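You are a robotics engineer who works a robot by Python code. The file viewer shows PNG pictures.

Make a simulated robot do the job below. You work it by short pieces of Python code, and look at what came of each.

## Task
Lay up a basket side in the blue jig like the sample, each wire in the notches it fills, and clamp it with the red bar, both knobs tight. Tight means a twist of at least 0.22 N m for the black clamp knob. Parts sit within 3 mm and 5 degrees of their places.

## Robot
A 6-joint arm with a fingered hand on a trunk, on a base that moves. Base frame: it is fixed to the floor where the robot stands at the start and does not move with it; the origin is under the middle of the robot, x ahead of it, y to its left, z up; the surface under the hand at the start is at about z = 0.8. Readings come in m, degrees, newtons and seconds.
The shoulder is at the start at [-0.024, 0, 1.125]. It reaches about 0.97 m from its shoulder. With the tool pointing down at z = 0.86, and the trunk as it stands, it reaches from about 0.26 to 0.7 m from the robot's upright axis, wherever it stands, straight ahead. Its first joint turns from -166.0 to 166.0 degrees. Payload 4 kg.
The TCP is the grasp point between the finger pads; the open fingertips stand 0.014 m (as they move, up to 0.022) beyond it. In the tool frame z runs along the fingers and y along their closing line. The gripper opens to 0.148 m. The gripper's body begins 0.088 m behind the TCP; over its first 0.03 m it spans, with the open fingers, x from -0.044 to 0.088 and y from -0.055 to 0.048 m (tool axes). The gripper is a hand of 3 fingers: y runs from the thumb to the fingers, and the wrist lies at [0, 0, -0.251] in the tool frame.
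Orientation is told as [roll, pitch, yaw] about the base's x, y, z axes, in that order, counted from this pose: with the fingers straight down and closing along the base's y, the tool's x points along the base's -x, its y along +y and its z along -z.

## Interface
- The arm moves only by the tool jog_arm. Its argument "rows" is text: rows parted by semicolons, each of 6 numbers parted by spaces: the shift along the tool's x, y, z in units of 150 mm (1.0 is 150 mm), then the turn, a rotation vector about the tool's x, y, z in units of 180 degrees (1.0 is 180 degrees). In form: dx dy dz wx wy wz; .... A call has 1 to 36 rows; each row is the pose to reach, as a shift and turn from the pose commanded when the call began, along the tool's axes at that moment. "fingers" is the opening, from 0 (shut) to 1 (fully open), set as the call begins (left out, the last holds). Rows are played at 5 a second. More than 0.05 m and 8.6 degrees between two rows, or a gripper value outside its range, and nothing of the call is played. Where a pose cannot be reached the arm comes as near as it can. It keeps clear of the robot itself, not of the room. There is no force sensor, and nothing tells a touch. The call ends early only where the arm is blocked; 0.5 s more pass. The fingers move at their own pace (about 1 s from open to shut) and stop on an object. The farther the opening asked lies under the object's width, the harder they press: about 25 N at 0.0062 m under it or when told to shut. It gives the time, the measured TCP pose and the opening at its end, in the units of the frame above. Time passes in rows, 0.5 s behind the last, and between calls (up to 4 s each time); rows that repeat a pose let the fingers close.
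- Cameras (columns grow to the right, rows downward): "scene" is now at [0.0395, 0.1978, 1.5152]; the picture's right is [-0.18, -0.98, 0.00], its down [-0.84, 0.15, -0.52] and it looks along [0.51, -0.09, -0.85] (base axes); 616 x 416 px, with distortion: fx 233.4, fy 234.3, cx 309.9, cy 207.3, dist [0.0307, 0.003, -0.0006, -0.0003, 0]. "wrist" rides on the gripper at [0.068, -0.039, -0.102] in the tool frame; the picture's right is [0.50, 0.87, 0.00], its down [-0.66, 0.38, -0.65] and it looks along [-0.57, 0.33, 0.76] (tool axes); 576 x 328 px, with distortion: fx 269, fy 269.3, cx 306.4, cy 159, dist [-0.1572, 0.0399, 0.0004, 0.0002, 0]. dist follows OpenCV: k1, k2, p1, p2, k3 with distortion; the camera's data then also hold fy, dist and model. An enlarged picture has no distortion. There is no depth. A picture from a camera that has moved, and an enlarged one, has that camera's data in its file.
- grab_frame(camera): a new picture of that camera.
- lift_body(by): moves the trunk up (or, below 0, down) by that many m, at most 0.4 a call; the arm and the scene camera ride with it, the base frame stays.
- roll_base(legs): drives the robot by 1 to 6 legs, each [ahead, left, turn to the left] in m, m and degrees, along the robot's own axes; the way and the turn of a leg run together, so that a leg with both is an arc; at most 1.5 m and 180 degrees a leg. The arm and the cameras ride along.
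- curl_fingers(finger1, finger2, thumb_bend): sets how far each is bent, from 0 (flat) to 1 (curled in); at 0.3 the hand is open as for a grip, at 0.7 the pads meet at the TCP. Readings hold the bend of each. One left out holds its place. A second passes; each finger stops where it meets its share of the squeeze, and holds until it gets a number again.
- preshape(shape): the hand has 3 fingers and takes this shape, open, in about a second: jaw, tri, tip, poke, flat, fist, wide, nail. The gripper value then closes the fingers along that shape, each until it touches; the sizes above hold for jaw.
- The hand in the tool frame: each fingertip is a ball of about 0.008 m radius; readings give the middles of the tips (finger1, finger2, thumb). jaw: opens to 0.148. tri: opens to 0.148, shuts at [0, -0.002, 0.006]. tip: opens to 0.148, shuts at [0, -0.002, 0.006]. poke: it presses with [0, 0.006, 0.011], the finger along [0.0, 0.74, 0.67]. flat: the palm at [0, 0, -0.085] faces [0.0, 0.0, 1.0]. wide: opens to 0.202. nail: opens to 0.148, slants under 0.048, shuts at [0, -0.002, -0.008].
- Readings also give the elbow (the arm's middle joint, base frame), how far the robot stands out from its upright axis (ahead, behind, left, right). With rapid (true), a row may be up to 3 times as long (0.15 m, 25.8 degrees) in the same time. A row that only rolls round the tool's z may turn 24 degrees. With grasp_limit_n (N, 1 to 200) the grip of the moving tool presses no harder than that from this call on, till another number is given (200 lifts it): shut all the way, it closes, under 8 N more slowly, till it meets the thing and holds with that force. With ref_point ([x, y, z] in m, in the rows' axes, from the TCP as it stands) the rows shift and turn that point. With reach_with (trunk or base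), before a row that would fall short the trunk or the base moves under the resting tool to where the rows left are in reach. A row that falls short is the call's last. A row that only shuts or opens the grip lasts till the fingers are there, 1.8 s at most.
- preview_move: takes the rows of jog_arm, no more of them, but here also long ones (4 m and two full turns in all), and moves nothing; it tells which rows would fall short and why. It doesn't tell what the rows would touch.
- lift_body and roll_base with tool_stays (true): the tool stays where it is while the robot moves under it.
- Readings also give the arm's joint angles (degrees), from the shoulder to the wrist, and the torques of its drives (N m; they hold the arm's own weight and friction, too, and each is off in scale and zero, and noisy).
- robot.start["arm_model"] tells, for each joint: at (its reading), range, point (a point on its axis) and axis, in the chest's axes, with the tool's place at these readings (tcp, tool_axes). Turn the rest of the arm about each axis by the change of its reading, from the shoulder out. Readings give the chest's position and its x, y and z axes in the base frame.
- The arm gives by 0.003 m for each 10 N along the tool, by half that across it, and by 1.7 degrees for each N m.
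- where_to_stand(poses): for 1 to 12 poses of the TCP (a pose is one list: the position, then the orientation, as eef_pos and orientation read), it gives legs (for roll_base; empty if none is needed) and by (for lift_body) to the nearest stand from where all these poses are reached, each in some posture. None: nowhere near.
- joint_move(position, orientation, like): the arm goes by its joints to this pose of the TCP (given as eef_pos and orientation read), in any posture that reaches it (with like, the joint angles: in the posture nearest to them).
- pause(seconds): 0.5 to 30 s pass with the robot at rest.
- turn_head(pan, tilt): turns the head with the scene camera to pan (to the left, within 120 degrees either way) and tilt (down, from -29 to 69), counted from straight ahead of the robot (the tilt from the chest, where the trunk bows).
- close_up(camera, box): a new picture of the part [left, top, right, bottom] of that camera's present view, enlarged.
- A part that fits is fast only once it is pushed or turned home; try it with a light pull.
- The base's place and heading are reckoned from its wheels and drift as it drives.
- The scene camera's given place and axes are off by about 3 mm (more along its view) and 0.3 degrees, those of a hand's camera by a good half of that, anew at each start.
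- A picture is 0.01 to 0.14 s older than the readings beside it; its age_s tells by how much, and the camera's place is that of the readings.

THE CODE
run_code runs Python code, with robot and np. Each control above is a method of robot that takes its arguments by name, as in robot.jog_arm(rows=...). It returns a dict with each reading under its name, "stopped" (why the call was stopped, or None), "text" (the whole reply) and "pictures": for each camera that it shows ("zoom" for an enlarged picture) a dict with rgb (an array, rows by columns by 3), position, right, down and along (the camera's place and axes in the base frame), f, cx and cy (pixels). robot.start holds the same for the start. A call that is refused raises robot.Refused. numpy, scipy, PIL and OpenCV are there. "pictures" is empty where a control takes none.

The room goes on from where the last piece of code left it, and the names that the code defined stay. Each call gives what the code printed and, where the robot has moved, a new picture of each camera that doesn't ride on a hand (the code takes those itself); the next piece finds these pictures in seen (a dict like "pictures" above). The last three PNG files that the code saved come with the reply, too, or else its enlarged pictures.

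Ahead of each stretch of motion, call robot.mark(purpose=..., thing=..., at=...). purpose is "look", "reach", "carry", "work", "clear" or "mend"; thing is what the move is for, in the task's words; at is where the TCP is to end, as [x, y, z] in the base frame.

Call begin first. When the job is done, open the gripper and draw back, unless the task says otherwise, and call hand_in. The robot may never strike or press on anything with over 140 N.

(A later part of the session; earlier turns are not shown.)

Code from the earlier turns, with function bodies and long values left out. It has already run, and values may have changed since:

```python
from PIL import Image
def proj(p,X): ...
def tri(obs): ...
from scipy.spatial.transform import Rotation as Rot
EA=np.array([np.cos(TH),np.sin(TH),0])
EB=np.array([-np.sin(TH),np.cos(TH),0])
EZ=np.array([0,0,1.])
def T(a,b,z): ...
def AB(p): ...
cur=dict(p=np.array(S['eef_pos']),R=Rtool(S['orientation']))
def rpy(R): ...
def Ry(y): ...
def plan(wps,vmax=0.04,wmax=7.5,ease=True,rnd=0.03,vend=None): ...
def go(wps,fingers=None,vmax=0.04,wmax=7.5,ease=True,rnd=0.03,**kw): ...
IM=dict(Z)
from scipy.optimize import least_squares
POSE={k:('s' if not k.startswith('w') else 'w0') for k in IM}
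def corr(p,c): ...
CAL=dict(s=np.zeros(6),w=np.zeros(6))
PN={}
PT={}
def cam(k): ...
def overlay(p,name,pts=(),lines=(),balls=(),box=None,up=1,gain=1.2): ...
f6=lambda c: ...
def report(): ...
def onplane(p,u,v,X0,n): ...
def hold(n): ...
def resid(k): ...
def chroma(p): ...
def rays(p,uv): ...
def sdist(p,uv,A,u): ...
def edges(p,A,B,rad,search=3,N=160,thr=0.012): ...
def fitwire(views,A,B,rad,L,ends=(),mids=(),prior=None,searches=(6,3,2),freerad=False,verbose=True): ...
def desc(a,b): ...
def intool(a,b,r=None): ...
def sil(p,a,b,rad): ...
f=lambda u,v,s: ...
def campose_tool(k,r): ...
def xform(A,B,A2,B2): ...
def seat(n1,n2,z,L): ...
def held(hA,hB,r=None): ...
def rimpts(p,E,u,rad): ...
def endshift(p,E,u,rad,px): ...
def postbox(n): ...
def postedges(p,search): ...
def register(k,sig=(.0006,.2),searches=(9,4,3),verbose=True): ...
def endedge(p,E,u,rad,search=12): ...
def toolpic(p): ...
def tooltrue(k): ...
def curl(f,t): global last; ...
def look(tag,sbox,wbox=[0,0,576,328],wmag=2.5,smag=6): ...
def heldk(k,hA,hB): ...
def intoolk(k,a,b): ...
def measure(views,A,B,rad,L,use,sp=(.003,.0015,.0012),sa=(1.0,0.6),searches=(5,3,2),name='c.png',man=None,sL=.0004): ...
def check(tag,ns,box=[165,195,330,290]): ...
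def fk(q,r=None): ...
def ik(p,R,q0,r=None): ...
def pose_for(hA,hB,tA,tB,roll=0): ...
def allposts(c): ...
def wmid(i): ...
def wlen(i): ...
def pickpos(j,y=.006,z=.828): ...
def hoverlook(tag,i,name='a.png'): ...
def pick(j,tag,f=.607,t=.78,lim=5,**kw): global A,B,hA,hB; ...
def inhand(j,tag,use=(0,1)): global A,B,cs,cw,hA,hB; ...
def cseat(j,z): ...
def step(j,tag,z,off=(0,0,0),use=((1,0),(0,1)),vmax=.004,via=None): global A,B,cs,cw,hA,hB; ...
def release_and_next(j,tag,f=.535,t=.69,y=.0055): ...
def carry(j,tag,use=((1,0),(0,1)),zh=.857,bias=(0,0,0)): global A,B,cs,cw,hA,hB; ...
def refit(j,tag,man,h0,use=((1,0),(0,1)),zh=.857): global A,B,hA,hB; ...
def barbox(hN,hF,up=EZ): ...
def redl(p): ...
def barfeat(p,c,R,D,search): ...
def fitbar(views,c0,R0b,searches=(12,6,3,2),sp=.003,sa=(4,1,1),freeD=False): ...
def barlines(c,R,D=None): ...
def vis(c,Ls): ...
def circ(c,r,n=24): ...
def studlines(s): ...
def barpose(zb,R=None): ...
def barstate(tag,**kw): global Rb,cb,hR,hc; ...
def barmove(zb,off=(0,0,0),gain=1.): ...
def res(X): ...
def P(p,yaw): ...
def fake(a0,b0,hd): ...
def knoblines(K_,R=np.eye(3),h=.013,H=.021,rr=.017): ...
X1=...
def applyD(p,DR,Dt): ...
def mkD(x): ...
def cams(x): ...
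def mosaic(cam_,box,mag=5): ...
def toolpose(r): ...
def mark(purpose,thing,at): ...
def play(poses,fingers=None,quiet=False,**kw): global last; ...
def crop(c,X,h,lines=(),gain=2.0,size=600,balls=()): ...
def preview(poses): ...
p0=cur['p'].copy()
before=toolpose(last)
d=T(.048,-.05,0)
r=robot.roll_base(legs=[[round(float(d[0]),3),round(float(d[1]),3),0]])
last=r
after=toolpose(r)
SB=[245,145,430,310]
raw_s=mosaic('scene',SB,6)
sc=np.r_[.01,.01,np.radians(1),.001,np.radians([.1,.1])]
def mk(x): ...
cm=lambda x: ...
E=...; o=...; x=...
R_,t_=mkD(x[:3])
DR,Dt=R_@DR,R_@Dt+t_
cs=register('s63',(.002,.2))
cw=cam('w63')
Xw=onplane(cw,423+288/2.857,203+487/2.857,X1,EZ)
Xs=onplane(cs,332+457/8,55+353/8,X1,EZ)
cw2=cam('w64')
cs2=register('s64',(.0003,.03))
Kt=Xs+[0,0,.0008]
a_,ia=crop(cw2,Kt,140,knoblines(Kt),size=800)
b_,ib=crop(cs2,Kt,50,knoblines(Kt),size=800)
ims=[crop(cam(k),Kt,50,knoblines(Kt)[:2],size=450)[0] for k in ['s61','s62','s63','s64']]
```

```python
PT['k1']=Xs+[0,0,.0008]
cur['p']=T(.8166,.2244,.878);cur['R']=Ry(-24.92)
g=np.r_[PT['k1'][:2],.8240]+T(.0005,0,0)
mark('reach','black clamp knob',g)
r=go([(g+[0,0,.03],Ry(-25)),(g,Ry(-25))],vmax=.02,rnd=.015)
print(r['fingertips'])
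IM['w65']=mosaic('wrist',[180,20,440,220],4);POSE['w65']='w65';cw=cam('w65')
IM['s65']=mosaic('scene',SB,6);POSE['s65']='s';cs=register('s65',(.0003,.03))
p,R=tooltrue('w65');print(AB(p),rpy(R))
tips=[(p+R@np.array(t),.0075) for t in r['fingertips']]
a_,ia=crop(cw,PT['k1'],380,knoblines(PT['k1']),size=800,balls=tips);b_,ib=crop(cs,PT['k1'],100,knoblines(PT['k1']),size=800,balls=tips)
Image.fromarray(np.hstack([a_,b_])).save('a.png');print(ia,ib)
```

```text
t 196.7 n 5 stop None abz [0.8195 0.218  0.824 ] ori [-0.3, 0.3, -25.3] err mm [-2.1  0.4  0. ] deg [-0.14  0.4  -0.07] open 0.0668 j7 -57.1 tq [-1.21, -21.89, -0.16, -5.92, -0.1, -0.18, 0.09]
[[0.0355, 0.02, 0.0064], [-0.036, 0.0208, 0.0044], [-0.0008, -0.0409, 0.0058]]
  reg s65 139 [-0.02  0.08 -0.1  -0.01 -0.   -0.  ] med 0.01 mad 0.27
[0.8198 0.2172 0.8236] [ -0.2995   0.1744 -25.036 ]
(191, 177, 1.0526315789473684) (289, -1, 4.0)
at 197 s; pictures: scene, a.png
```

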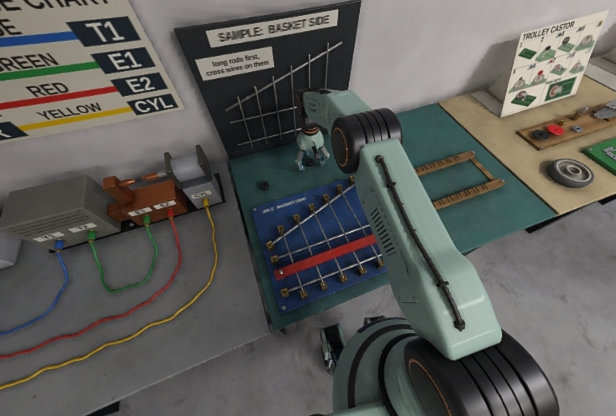

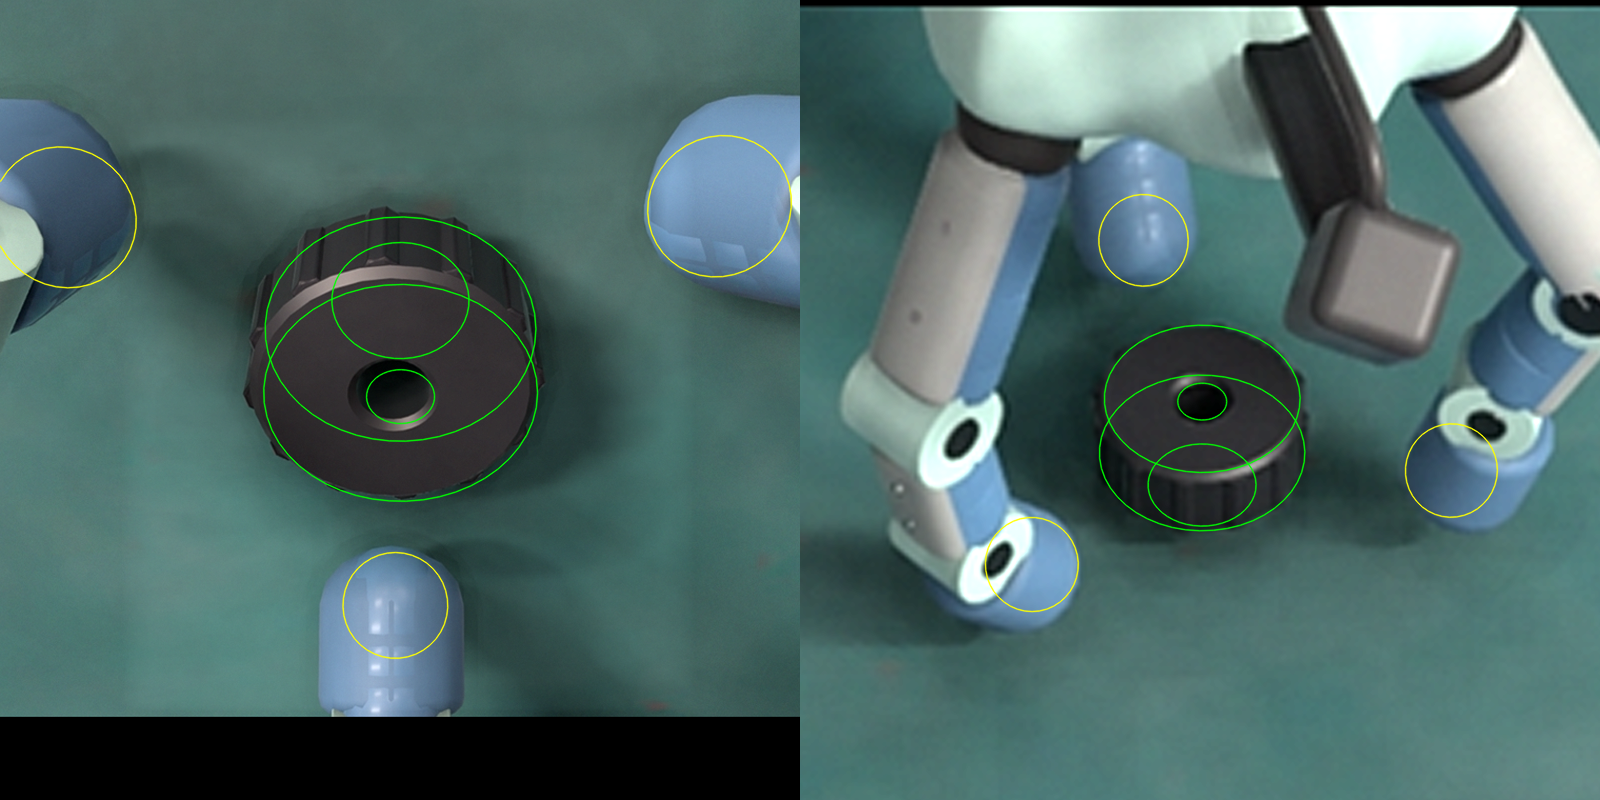

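```python
r=play(hold(2),fingers=.16,grasp_limit_n=15)
print(r['fingertips'],r['bend'])
def tipinfo(r):
    t=np.array(r['fingertips']);return 'rho',(np.hypot(t[:,0],t[:,1])*1e3).round(1),'dang',(np.degrees(np.arctan2(t[:,1],t[:,0]))-[30,150,-90]).round(1),'z',(t[:,2]*1e3).round(1)
print(*tipinfo(r))
IM['w66']=mosaic('wrist',[220,60,400,220],5);POSE['w66']='w66';cw=cam('w66')
IM['s66']=mosaic('scene',SB,6);POSE['s66']='s';cs=register('s66',(.0003,.03))
p,R=tooltrue('w66');print(AB(p),rpy(R))
tips=[(p+R@np.array(t),.0075) for t in r['fingertips']]
a_,ia=crop(cw,PT['k1'],380,knoblines(PT['k1']),size=900,balls=tips);b_,ib=crop(cs,PT['k1'],80,knoblines(PT['k1']),size=900,balls=tips)
Image.fromarray(np.hstack([a_,b_])).save('a.png');print(ia,ib)
```

```text
t 198.1 n 2 stop None abz [0.8195 0.2181 0.8243] ori [-0.3, 0.3, -25.3] err mm [-2.1  0.4  0.3] deg [-0.14  0.4  -0.07] open 0.0307 j7 -57.1 tq [-0.78, -21.39, -0.05, -6.03, -0.07, -0.1, 0.11]
[[0.0186, 0.0094, 0.005], [-0.0197, 0.0117, 0.0045], [0.0005, -0.0212, 0.0046]] [0.63, 0.62, 0.62]
rho [20.8 22.9 21.2] dang [-3.2 -0.7  1.4] z [5.  4.5 4.6]
  reg s66 139 [-0.02  0.06 -0.08 -0.   -0.   -0.  ] med -0.01 mad 0.26
[0.8198 0.2173 0.8237] [ -0.2776   0.1377 -25.0272]
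Traceback (most recent call last):
  File "code122", line 11, in <module>
    Image.fromarray(np.hstack([a_,b_])).save('a.png');print(ia,ib)
                    ~~~~~~~~~^^^^^^^^^
ValueError: all the input array dimensions except for the concatenation axis must match exactly, but along dimension 0, the array at index 0 has size 899 and the array at index 1 has size 900
at 198 s; pictures: scene, 1332_zoom.png, 1333_zoom.png, 1334_zoom.png
```

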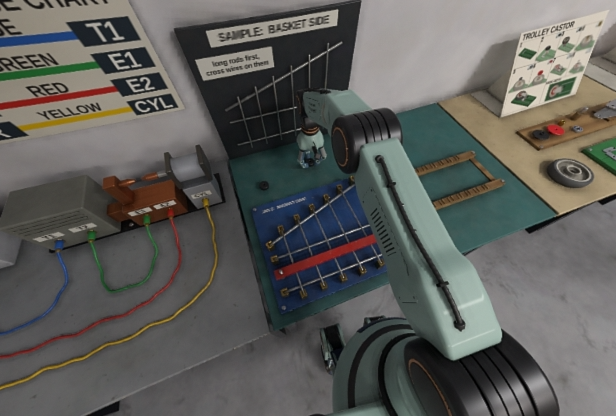

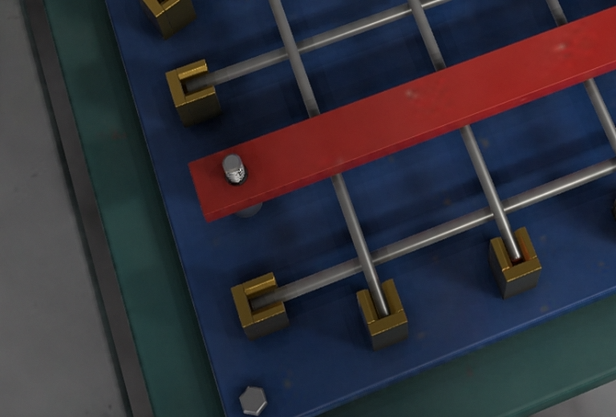

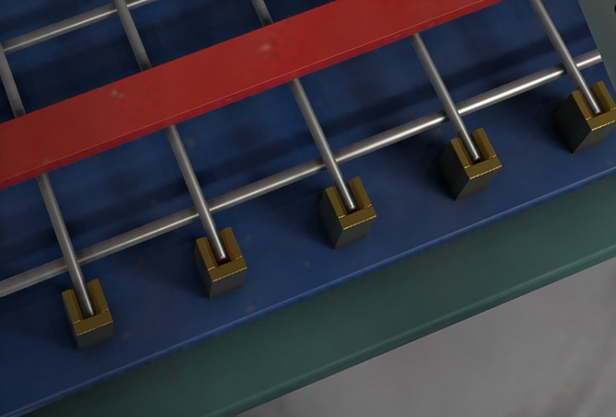

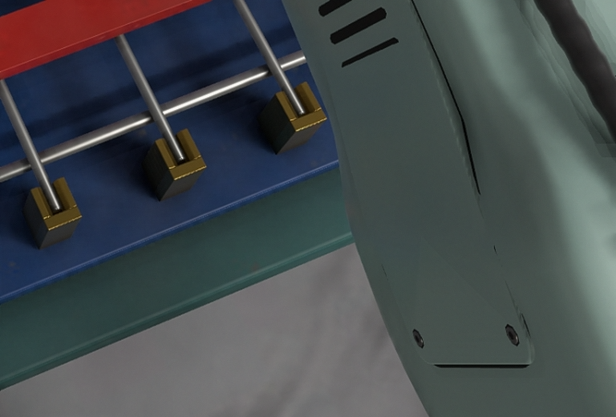

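```python
def crop(c,X,h,lines=(),gain=2.0,size=600,balls=()):
    uv=proj(c,X)[0];x0,y0=int(uv[0]-h),int(uv[1]-h)
    im=overlay(c,None,lines=lines,balls=balls,box=[x0,y0,x0+2*h,y0+2*h],up=size/2/h,gain=float(gain))
    out=np.zeros((size,size,3),np.uint8);out[:im.shape[0],:im.shape[1]]=im[:size,:size]
    return out,(x0,y0,size/2/h)
a_,ia=crop(cw,PT['k1'],360,knoblines(PT['k1']),size=900,balls=tips);b_,ib=crop(cs,PT['k1'],75,knoblines(PT['k1']),size=900,balls=tips)
Image.fromarray(np.hstack([a_,b_])).save('a.png');print(ia,ib)
```

```text
(103, 96, 1.25) (314, 23, 6.0)
at 198 s; pictures: a.png
```

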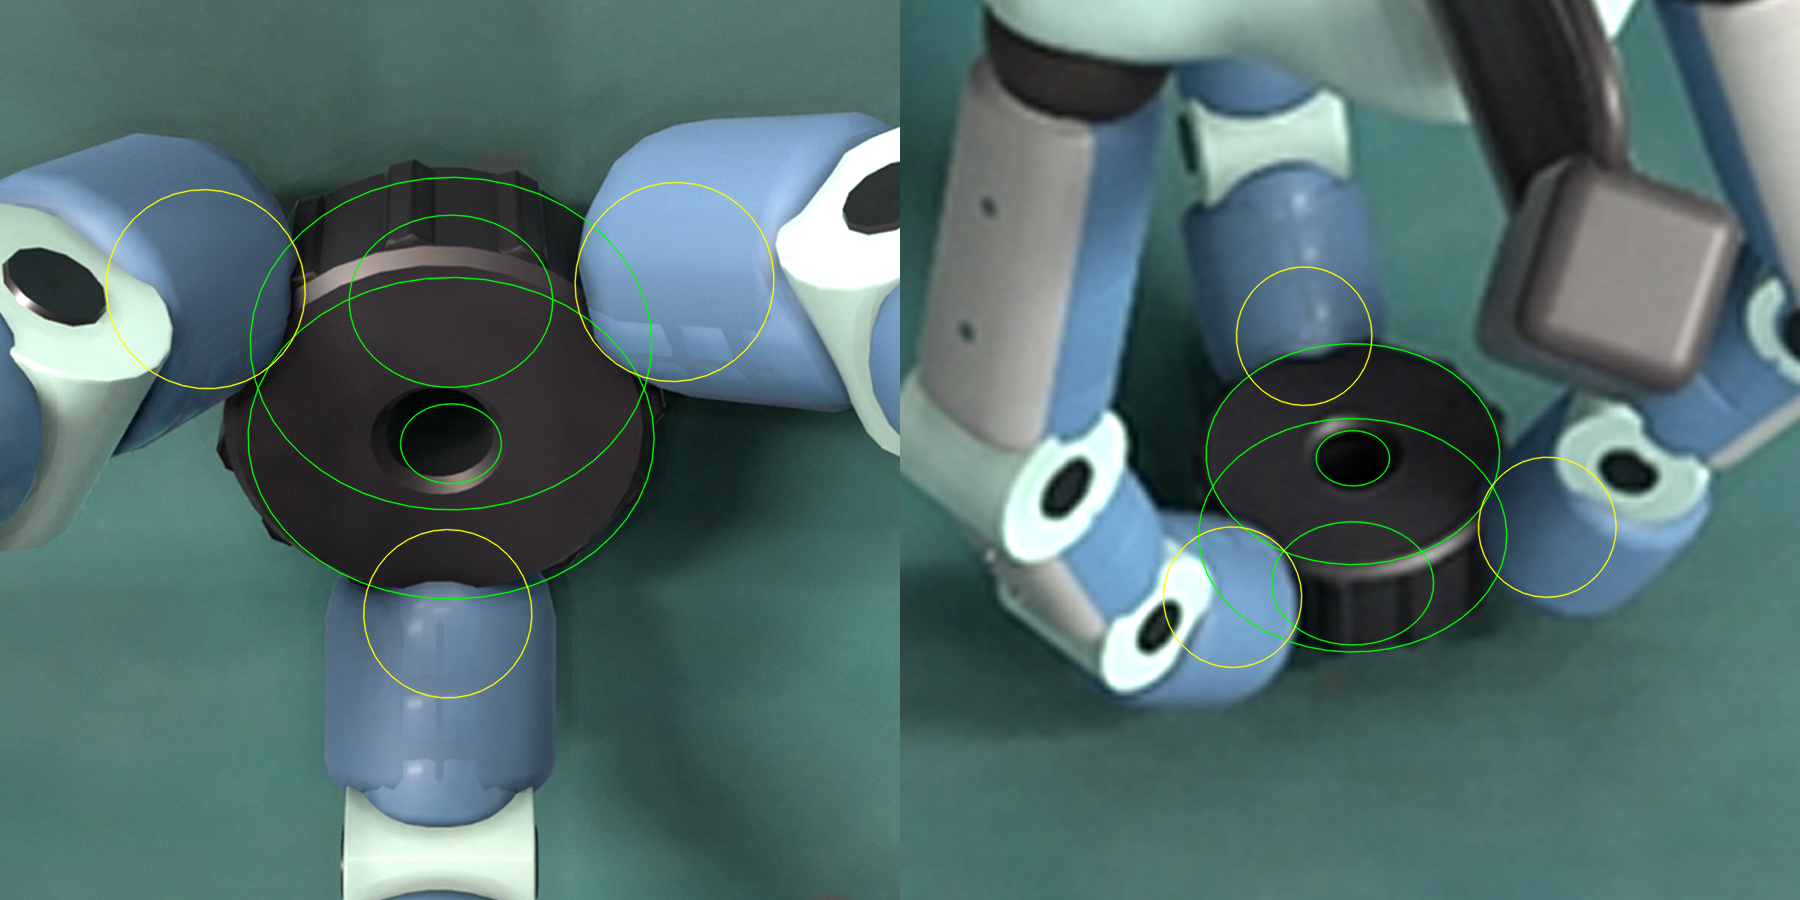

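```python
h=np.r_[PT['sR'][:2],.927]
print(ik(h,Ry(45),[18,20,0,135,8,18,-160]))
mark('carry','black clamp knob',np.r_[PT['sR'][:2],.893])
p0=cur['p'].copy()
ps=plan([(p0+[0,0,.04],cur['R']),(T(.76,.20,.925),Ry(-12)),(h+T(.03,.012,.008),Ry(42)),(h,Ry(45))],.04,8,True,.04)
print(len(ps));r=play(ps+hold(1))
print(*tipinfo(r))
cw,cs=look('67',SB)
p,R=tooltrue('w67');print(AB(p),rpy(R))
Kh=p+R@np.array([0,0,.001])
overlay(cw,'a.png',pts=allposts(cw),lines=knoblines(Kh)+studlines(PT['sR'])[:2],up=.9,gain=1.5)
overlay(cs,'b.png',lines=knoblines(Kh)+studlines(PT['sR'])[:2],up=1.1);
```

```text
(array([  21.4,   12.7,    0. ,  132.2,    5.9,   28.1, -161.6]), 0.0)
15
Traceback (most recent call last):
  File "code124", line 6, in <module>
    print(len(ps));r=play(ps+hold(1))
                     ~~~~^^^^^^^^^^^^
  File "code113", line 11, in play
    r=robot.jog_arm(rows=rows,**kw);last=r
Refused: row 16 steps farther than a row can; nothing moved
at 198 s; pictures: scene
```

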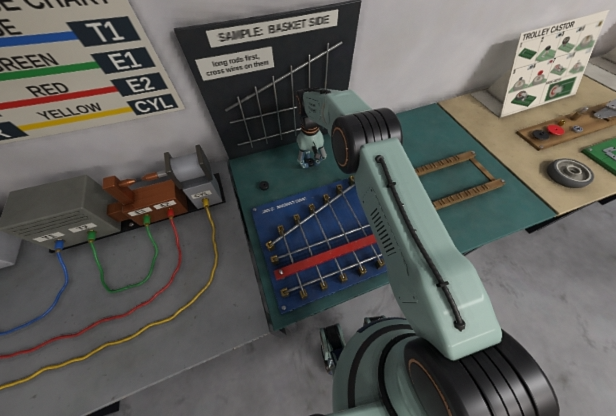

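```python
r=play(ps+[ps[-1]])
print(*tipinfo(r))
cw,cs=look('67',SB)
p,R=tooltrue('w67');print(AB(p),rpy(R))
Kh=p+R@np.array([0,0,.001])
overlay(cw,'a.png',pts=allposts(cw),lines=knoblines(Kh)+studlines(PT['sR'])[:2],up=.9,gain=1.5)
overlay(cs,'b.png',lines=knoblines(Kh)+studlines(PT['sR'])[:2],up=1.1);
```

```text
t 201.5 n 16 stop None abz [0.4341 0.0712 0.932 ] ori [-0.2, 0.2, 44.7] err mm [-1.2  1.6  5. ] deg [-0.28  0.   -0.07] open 0.0298 j7 -161.3 tq [-0.23, -10.14, -0.22, -3.54, -0.11, -0.03, 0.04]
rho [21.2 23.4 21.2] dang [0.5 1.5 1.4] z [4.6 4.4 4.6]
  reg w67 108 [ 0.9  -0.66 -1.67  0.06 -0.09 -0.13] med 0.22 mad 0.46
  reg s67 178 [-0.04  0.08 -0.06 -0.01  0.    0.  ] med 0.01 mad 0.25
[0.4317 0.0711 0.9311] [-0.3198  0.2122 44.9641]
at 202 s; pictures: scene, a.png, b.png
```

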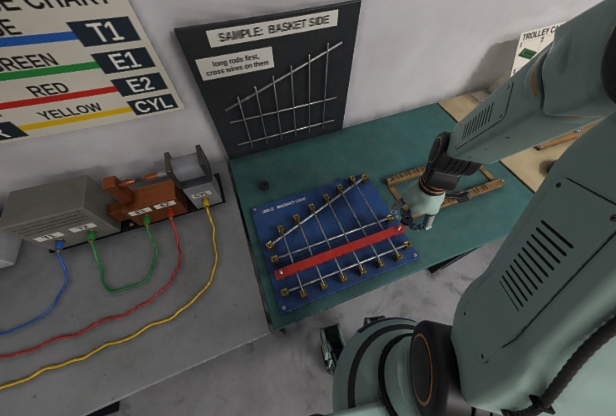

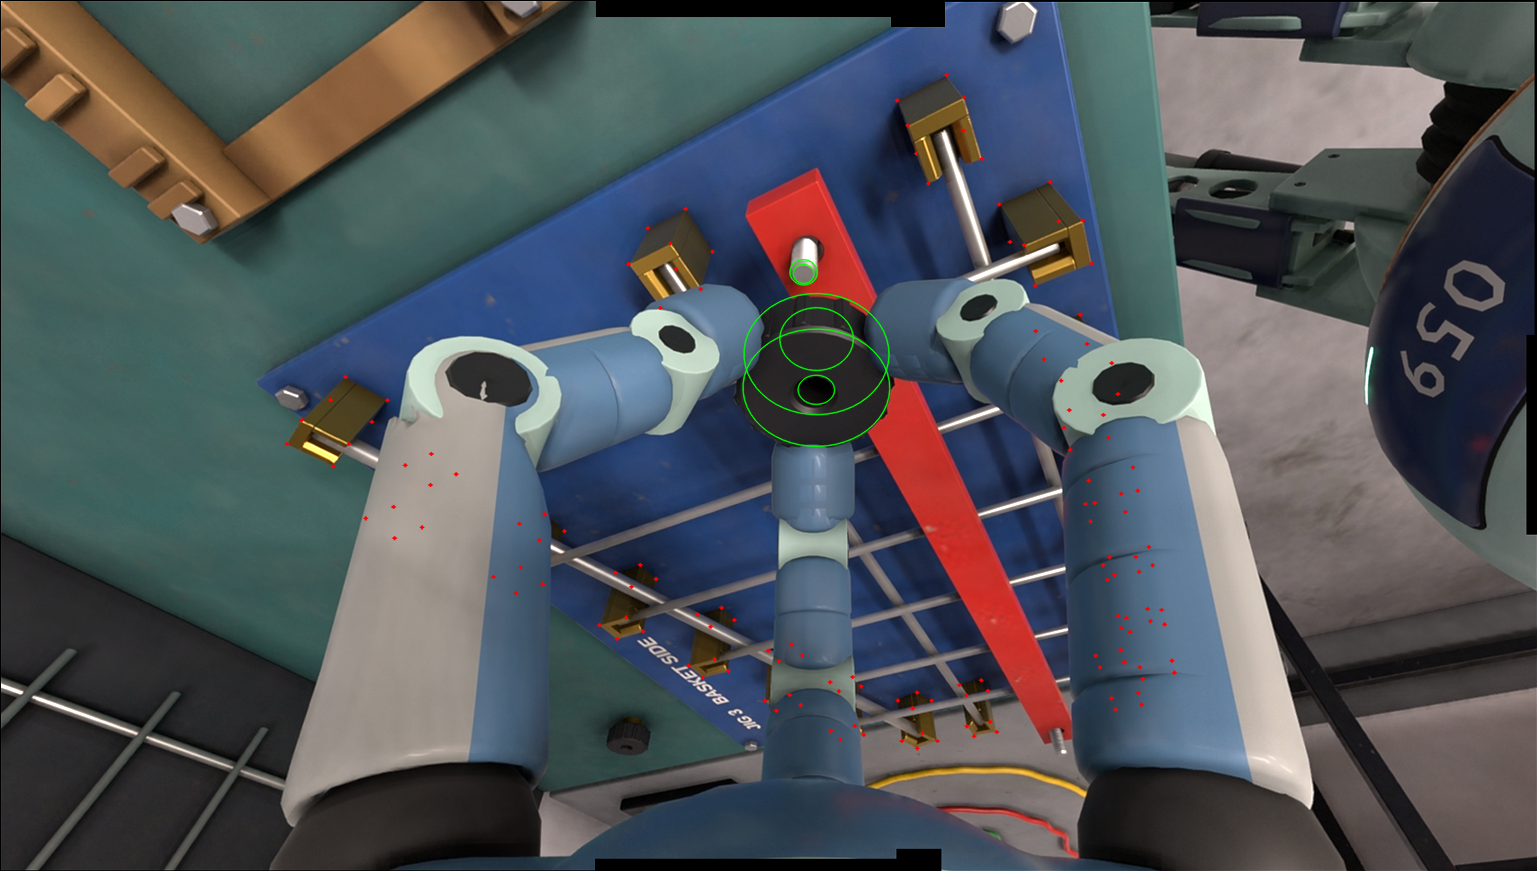

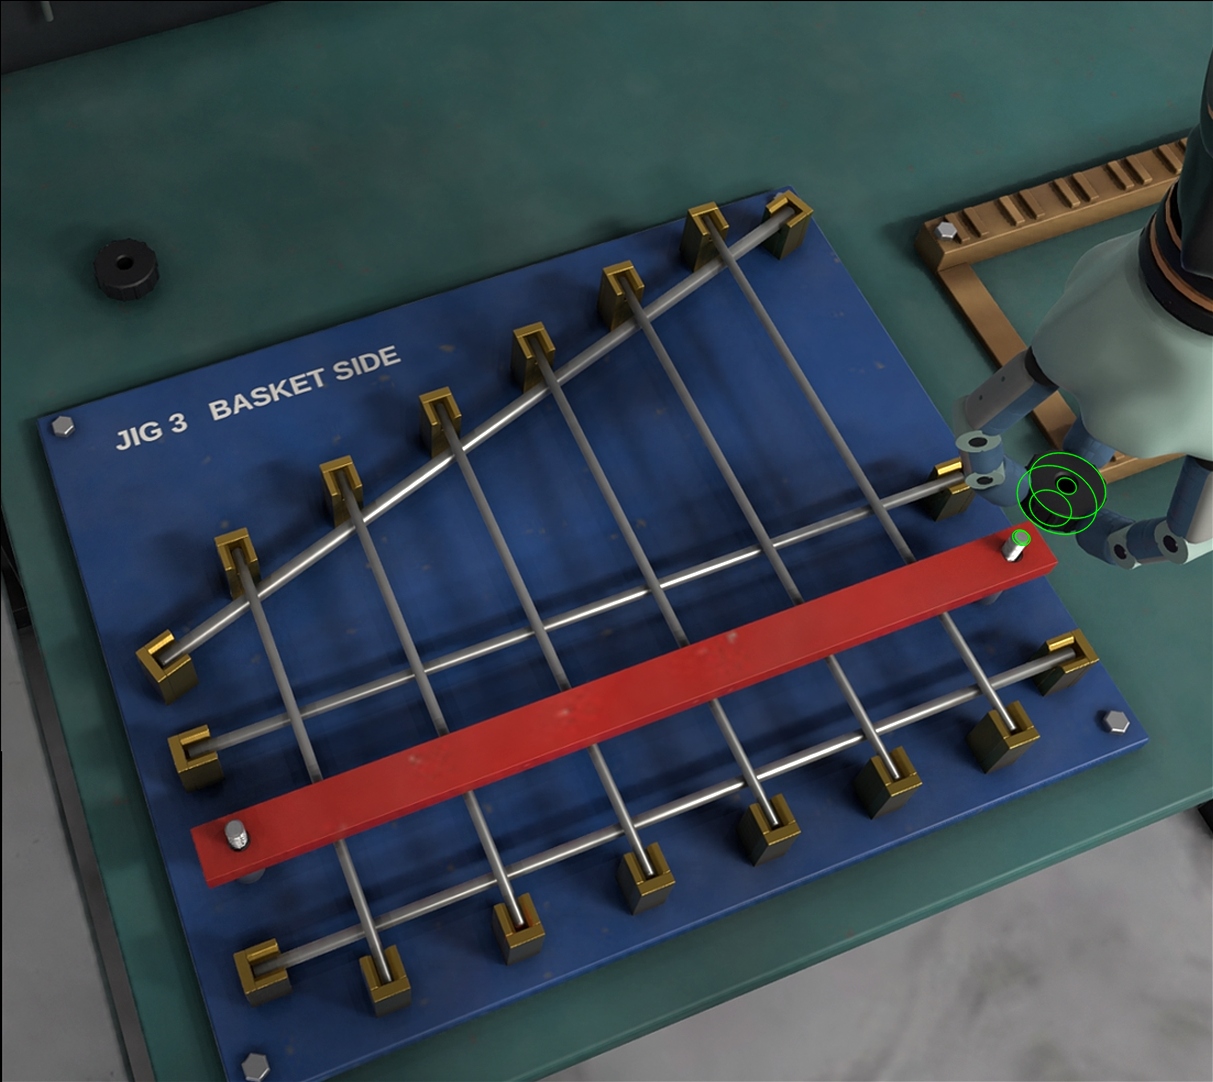

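```python
IM['w67z']=mosaic('wrist',[250,60,370,190],6);POSE['w67z']='w67';cwz=cam('w67z')
a_,ia=crop(cwz,Kh-[0,0,.014],290,(),size=1000,gain=2.5);b_,ib=crop(cs,Kh-[0,0,.022],62,(),size=1000,gain=2.5)
Image.fromarray(np.hstack([a_,b_])).save('a.png');print(ia,ib)
```

```text
(66, 138, 1.7241379310344827) (891, 400, 8.064516129032258)
at 202 s; pictures: a.png
```

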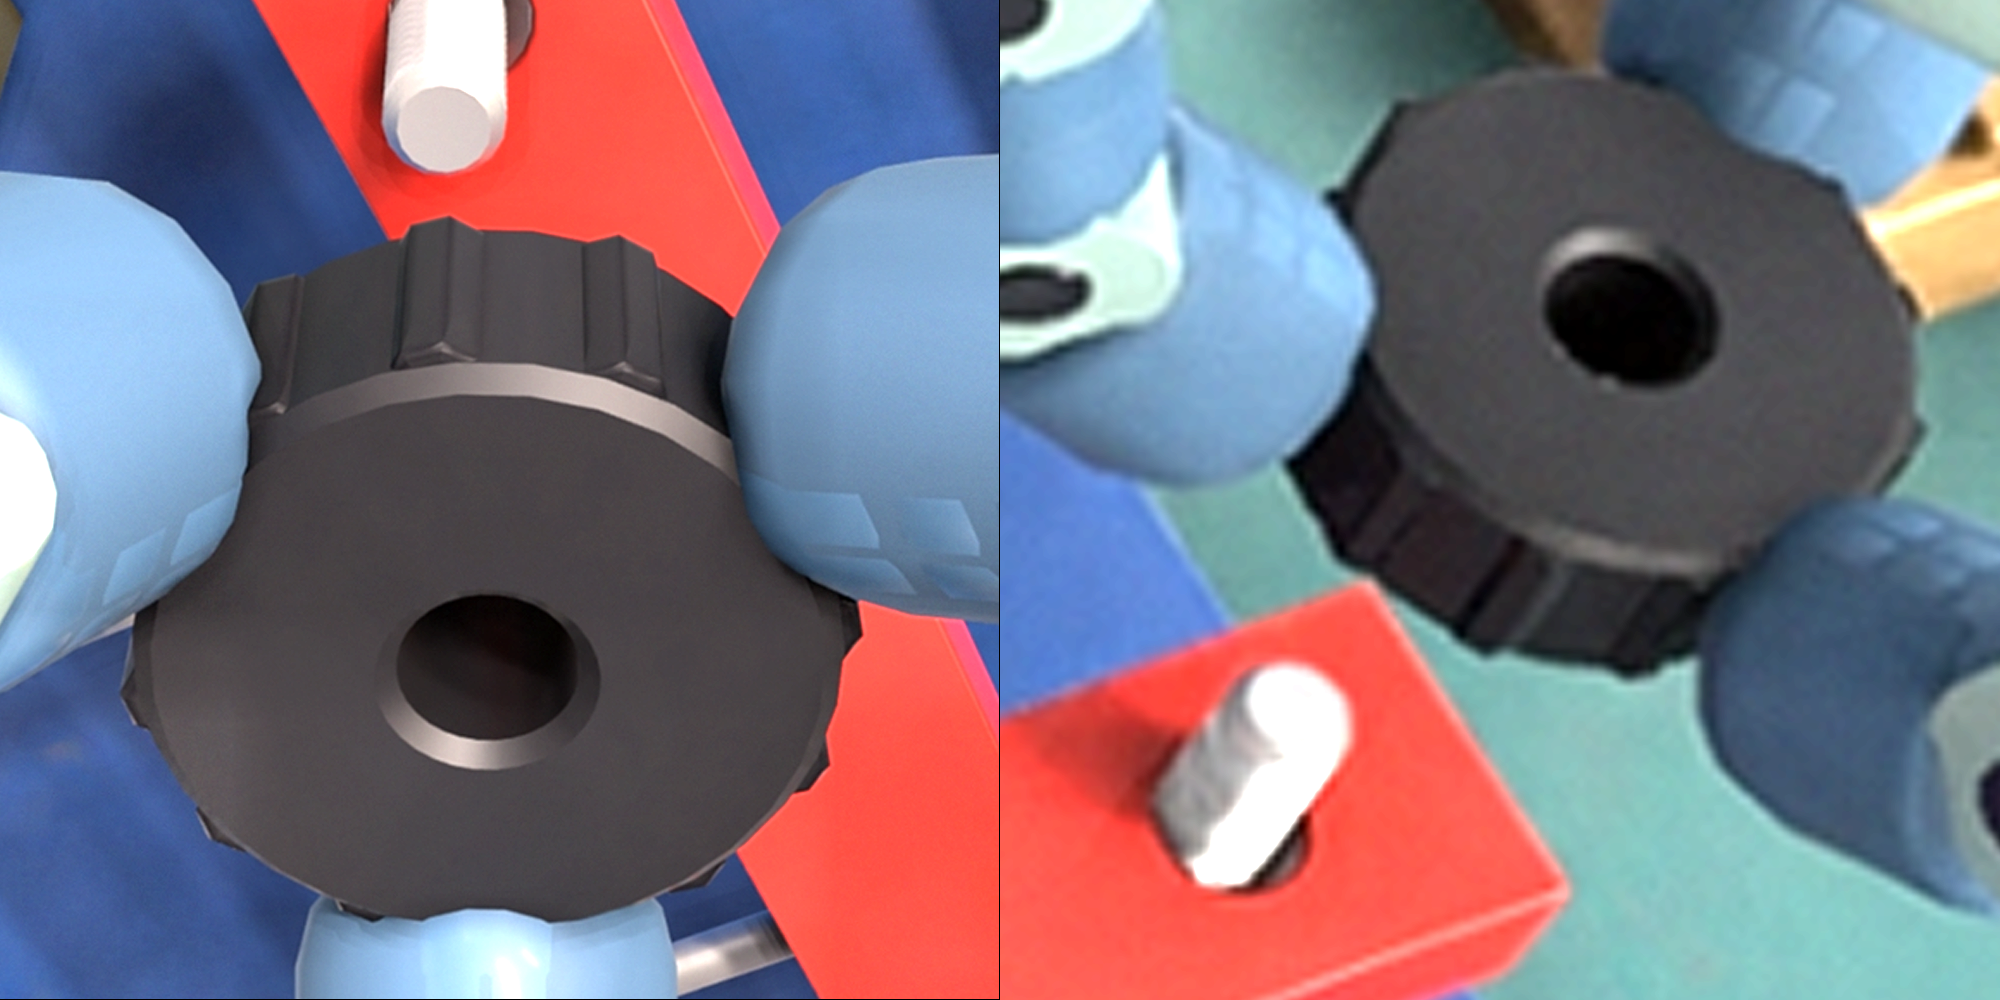

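```python
KD={'bore':(.0042,-.001),'ch':(.0052,0),'top':(.016,0),'rim':(.017,-.001),'bot':(.017,-.012)}
def fitknob(obs,K0,free=False,st=5):
    """obs: (cam,circle,u,v)"""
    keys=list(KD)
    def un(x):
        R=Rot.from_rotvec(x[3]*EA+x[4]*EB).as_matrix();D={k:(KD[k][0]+x[5+2*i],KD[k][1]+x[6+2*i]) for i,k in enumerate(keys)}
        return K0+T(*x[:3]),R,D
    sd=np.r_[[.01]*3,np.radians([st,st]),([.0005,.0005,.0005,1e-6,.0005,1e-6,.0005,.0005,.0005,.002] if free else [1e-6]*10)]
    def res(x):
        K_,R,D=un(x);out=[]
        for c,k,u,v in obs:
            X=onplane(c,u,v,K_+R[:,2]*D[k][1],R[:,2]);L=R.T@(X-K_)
            out.append((np.hypot(L[0],L[1])-D[k][0])/(.0001 if c['cam']=='wrist' else .0002))
        return np.r_[out,x/sd]
    o=least_squares(res,np.zeros(15),x_scale=sd,loss='soft_l1');K_,R,D=un(o.x)
    s=np.sqrt(np.diag(np.linalg.inv(o.jac.T@o.jac)))
    print('knob top',AB(K_),'axis tilt(a,b) deg',np.degrees(AB(R[:,2])[:2]).round(2),'sd',(s[:3]*1e3).round(2),np.degrees(s[3:5]).round(2),'rms',np.sqrt(np.mean(o.fun[:len(obs)]**2)).round(2))
    if free: print({k:np.round(np.array(v)*1e3,2) for k,v in D.items()})
    return K_,R,D
def mkobs(c,info,d,xo=0): return [(c,k,info[0]+(u-xo)/info[2],info[1]+v/info[2]) for k,l in d.items() for u,v in l]
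ow=mkobs(cwz,ia,{'ch':[(378,684),(600,680),(490,770),(490,595),(410,742),(570,738)],'bore':[(397,665),(578,662),(487,740),(430,722),(545,722)],
 'top':[(485,395),(350,418),(620,418),(700,458),(280,455),(153,660),(825,660),(210,820),(760,828),(290,885)],'rim':[(485,363),(350,386),(590,376),(700,425),(135,625),(842,660)],'bot':[(520,230),(350,253),(700,290)]})
os_=mkobs(cs,ib,{'bore':[(1546,310),(1620,255),(1706,325)],'ch':[(1536,280),(1615,229),(1721,315),(1640,386)],'top':[(1560,68),(1640,553),(1530,525)],'rim':[(1918,350),(1640,576),(1530,550)],'bot':[(1560,655),(1390,580)]},1000)
Kt,Rk,Dk=fitknob(ow+os_,Kh,True)
St,e=tri([(cwz,66+444/1.7241,138+129/1.7241),(cs,891+296/8.0645,400+703/8.0645)]);print('stud',AB(St),e,AB(PT['sR']))
print('in tool',(R.T@(Kt-p)*1e3).round(2),'hub bottom - stud',(AB(Kt-Rk[:,2]*.021-St)*1e3).round(2))
def knoblines(K_,R=np.eye(3),D=None,H=.021):
    D=D or KD
    f=lambda r,z:[K_+R@np.array([r*np.cos(t),r*np.sin(t),z]) for t in np.linspace(0,2*np.pi,48)]
    return [f(*D[k]) for k in D]+[f(.009,-H)]
a_,ia=crop(cwz,Kh-[0,0,.014],290,knoblines(Kt,Rk,Dk)+studlines(St)[:2],size=1000,gain=2.5);b_,ib=crop(cs,Kh-[0,0,.022],62,knoblines(Kt,Rk,Dk)+studlines(St)[:2],size=1000,gain=2.)
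Image.fromarray(np.hstack([a_,b_])).save('a.png')
```

```text
knob top [0.4324 0.0713 0.931 ] axis tilt(a,b) deg [-0.44  0.74] sd [0.06 0.07 0.12] [0.51 0.59] rms 1.25
{'bore': array([ 4.35, -1.28]), 'ch': array([ 5.22, -0.  ]), 'top': array([16.05,  0.  ]), 'rim': array([16.87, -1.32]), 'bot': array([ 17.62, -11.78])}
stud [0.4354 0.0701 0.8732] [array([-1.2,  0.8]), array([0.2, 0.3])] [0.4353 0.0697 0.8731]
in tool [-0.66 -0.26  0.11] hub bottom - stud [-2.88  0.88 36.75]
at 202 s; pictures: a.png
```

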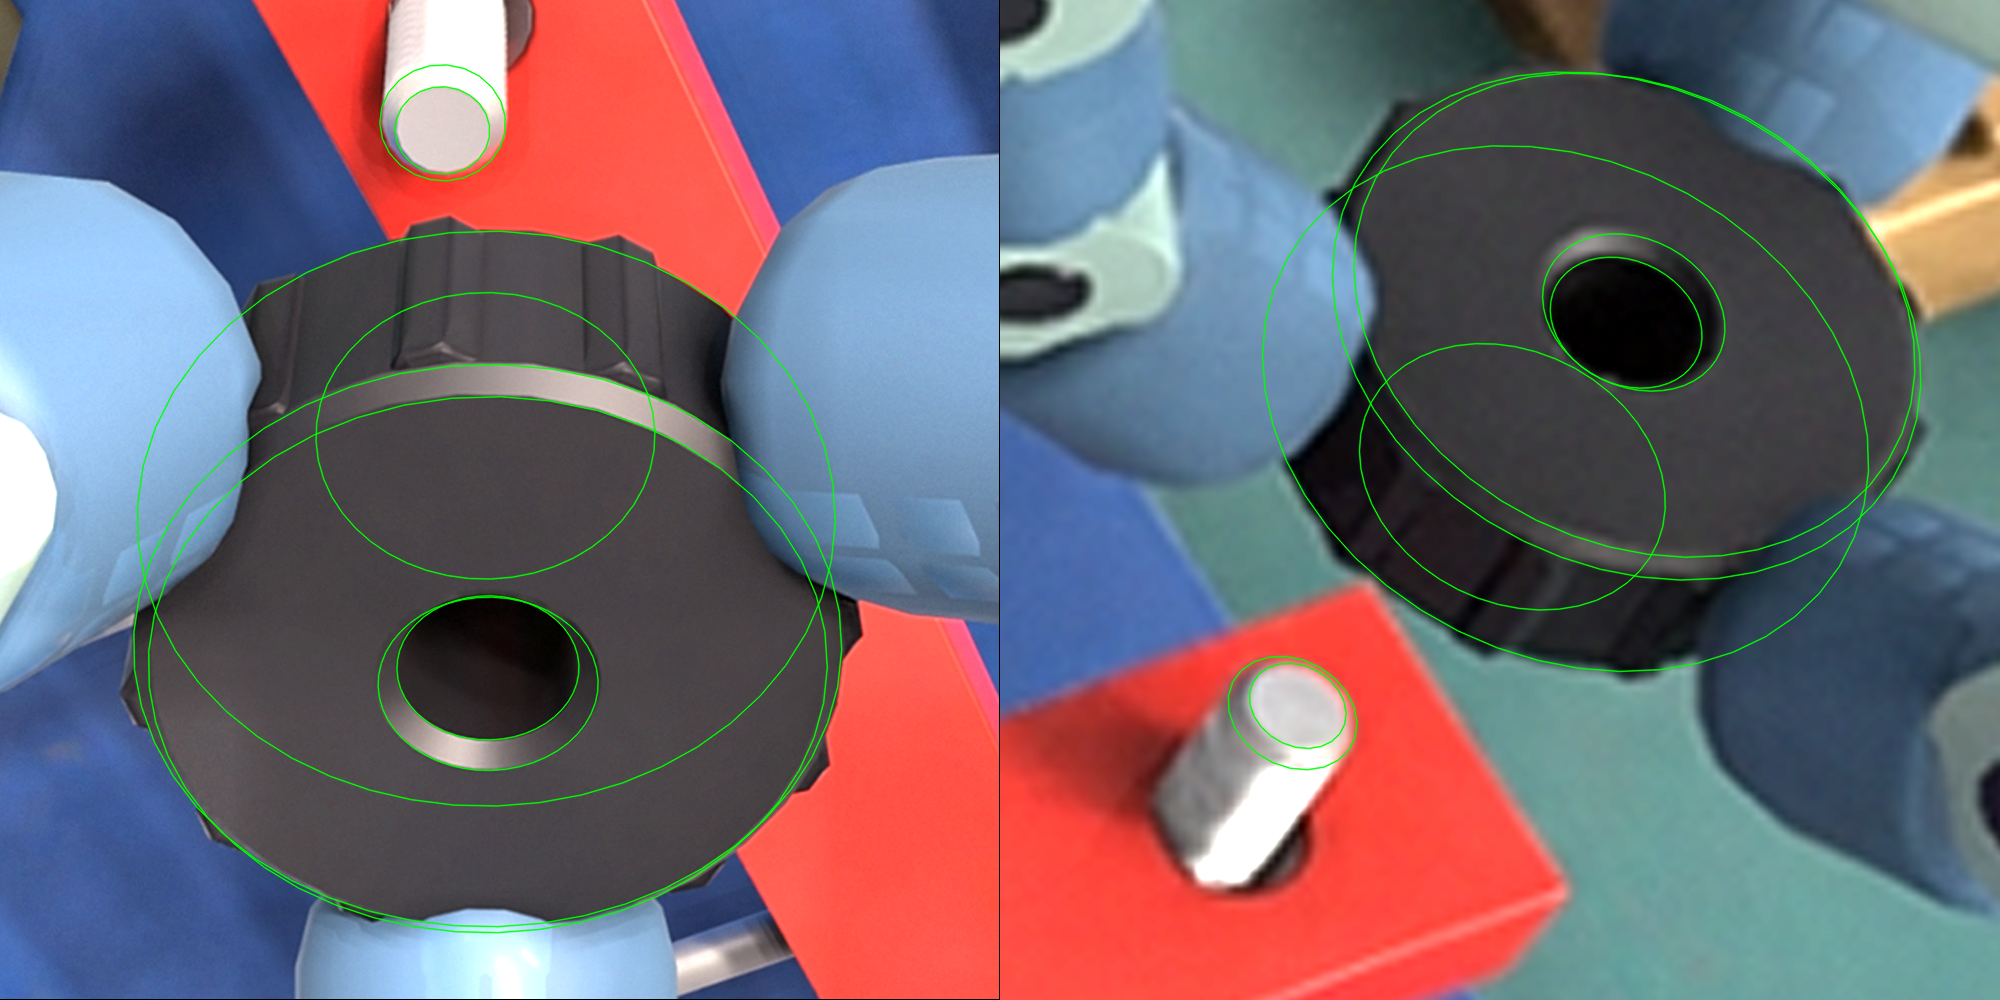

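```python
KD=Dk;kin=R.T@(Kt-p);kR=R.T@Rk;PT['sR']=(St+PT['sR'])/2
Rc=Rot.from_rotvec(np.radians([.3,0,0])).as_matrix()
tgt=cur['p']+T(.0029,-.0010,-.033)
r=go([(tgt+[0,0,.012],Rc@Ry(45)),(tgt,Rc@Ry(45))],vmax=.014,rnd=.01)
def kstate(tag,s,show=True):
    global cw,cs,p,R,Kt
    cw,cs=look(tag,SB)
    p,R=tooltrue('w'+tag);Kt=p+R@kin;Rk=R@kR
    print(' tool',AB(p),rpy(R),'true-cmd',(AB(p-cur['p'])*1e3).round(1),'\n hub bottom - stud',(AB(Kt-Rk[:,2]*.021-s)*1e3).round(2),*tipinfo(last))
    if show:
        IM['w'+tag+'z']=mosaic('wrist',[250,60,370,200],6);POSE['w'+tag+'z']='w'+tag;globals()['cwz']=cam('w'+tag+'z')
        a_,ia=crop(cwz,Kt-[0,0,.008],310,knoblines(Kt,Rk)+studlines(s)[:2],size=900,gain=2.2);b_,ib=crop(cs,Kt-[0,0,.012],62,knoblines(Kt,Rk)+studlines(s)[:2],size=900,gain=2.)
        Image.fromarray(np.hstack([a_,b_])).save('a.png');print(ia,ib);globals().update(ia=ia,ib=ib)
kstate('68',PT['sR'])
```

```text
t 203.0 n 5 stop None abz [0.437  0.071  0.8958] ori [0.2, -0.1, 44.6] err mm [-1.2  2.3  1.8] deg [-0.09  0.07 -0.17] open 0.0298 j7 -163.4 tq [-0.19, -11.08, 0.12, -2.97, -0.01, -0.24, 0.07]
  reg w68 90 [ 0.36  0.18 -1.54  0.16  0.01 -0.1 ] med 0.32 mad 0.5
  reg s68 176 [-0.01  0.03 -0.13 -0.01  0.01  0.  ] med 0.01 mad 0.25
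 tool [0.4358 0.0695 0.8965] [ 0.127   0.0074 44.9825] true-cmd [-2.4  0.9  2.5] 
 hub bottom - stud [ 1.22 -0.3   2.19] rho [21.2 23.4 21.2] dang [0.5 1.5 1.4] z [4.6 4.4 4.6]
(38, 167, 1.4516129032258065) (872, 413, 7.258064516129032)
at 203 s; pictures: scene, a.png
```

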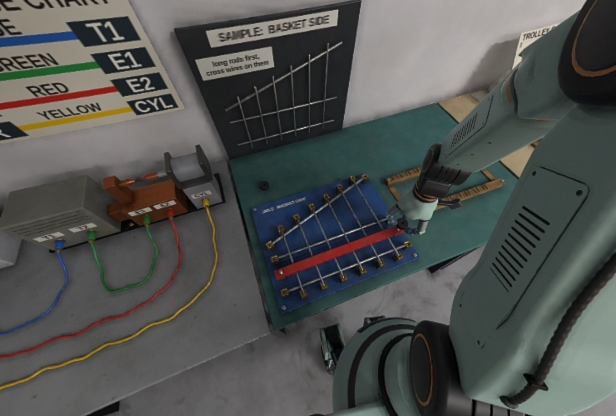

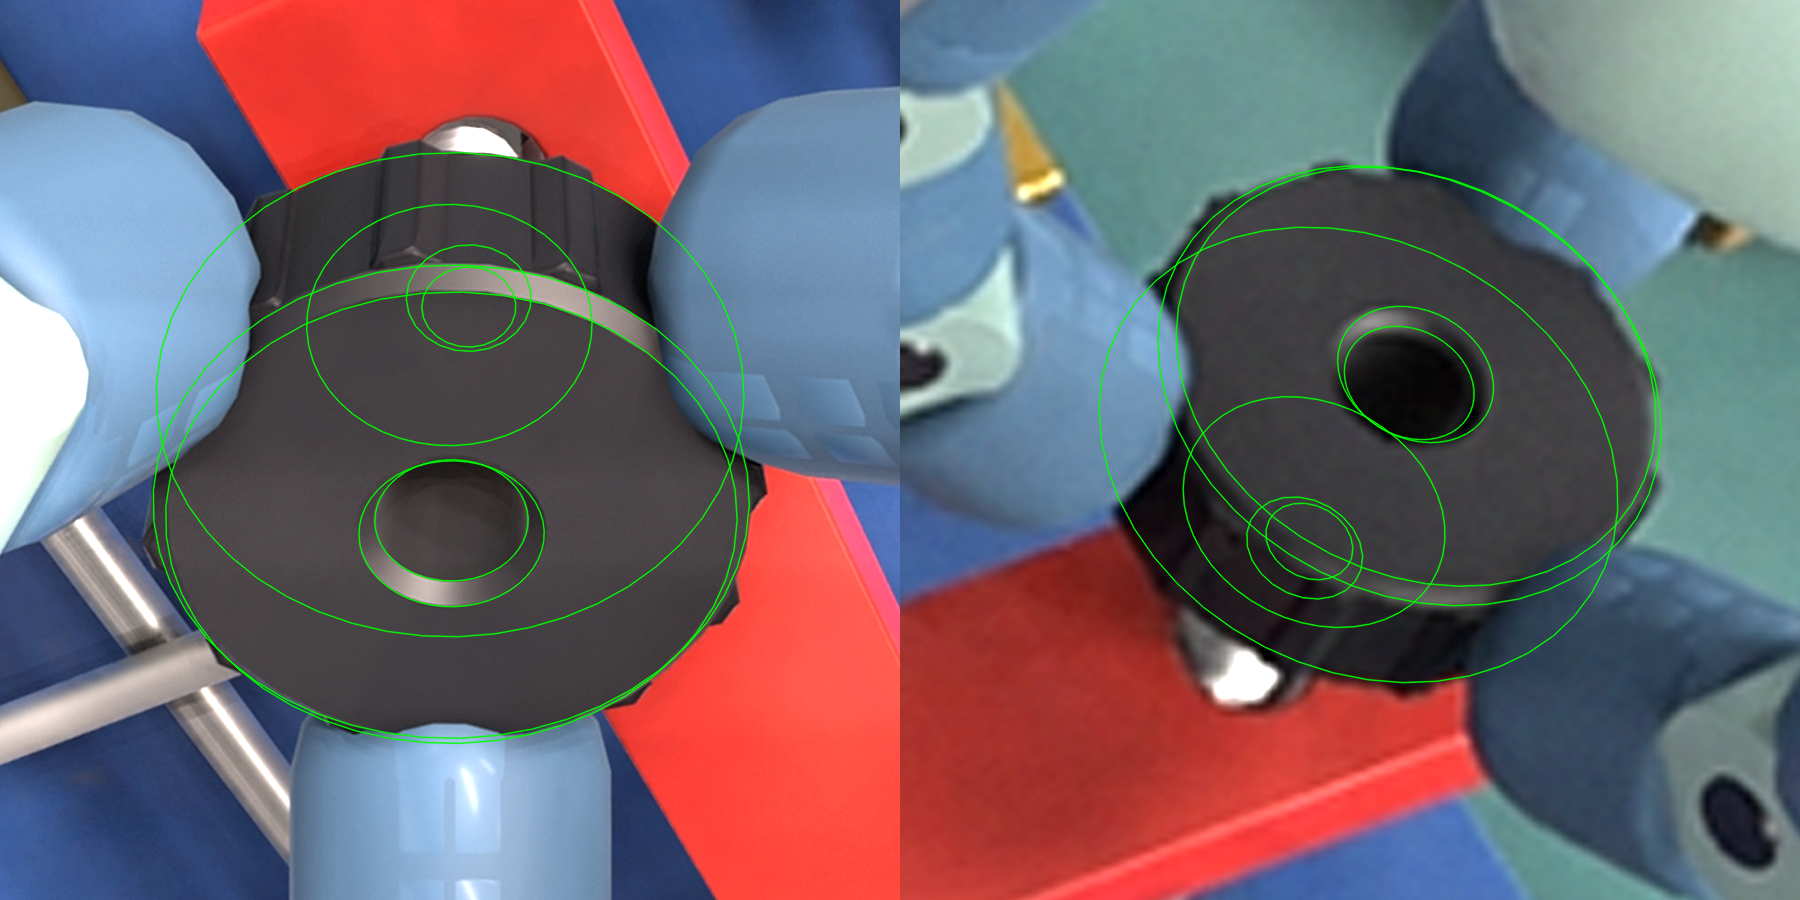

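```python
p0=cur['p'].copy();Rr=cur['R']
r=play([(p0+T(-.0009,.0003,-.001),Rr),(p0+T(-.001,.0003,-.003),Rr),(p0+T(-.001,.0003,-.005),Rr),(p0+T(-.001,.0003,-.0065),Rr)])
kstate('69',PT['sR'])
```

```text
t 204.1 n 4 stop None abz [0.4361 0.0714 0.8891] ori [0.2, -0.1, 44.6] err mm [-1.1  2.5  1.6] deg [-0.09  0.07 -0.17] open 0.0302 j7 -163.6 tq [-0.05, -10.91, 0.04, -2.08, 0.12, -0.22, 0.03]
  reg w69 92 [-0.05  0.26 -2.36  0.17  0.07 -0.02] med 0.31 mad 0.5
  reg s69 175 [-0.02  0.07 -0.14 -0.01  0.01  0.  ] med 0.01 mad 0.26
 tool [0.435  0.0701 0.8901] [ 0.1002  0.0479 44.989 ] true-cmd [-2.2  1.2  2.6] 
 hub bottom - stud [ 0.45  0.28 -4.21] rho [21.2 23.4 21.2] dang [0.5 1.5 1.4] z [4.6 4.4 4.6]
(38, 167, 1.4516129032258065) (868, 420, 7.258064516129032)
at 204 s; pictures: scene, a.png
```

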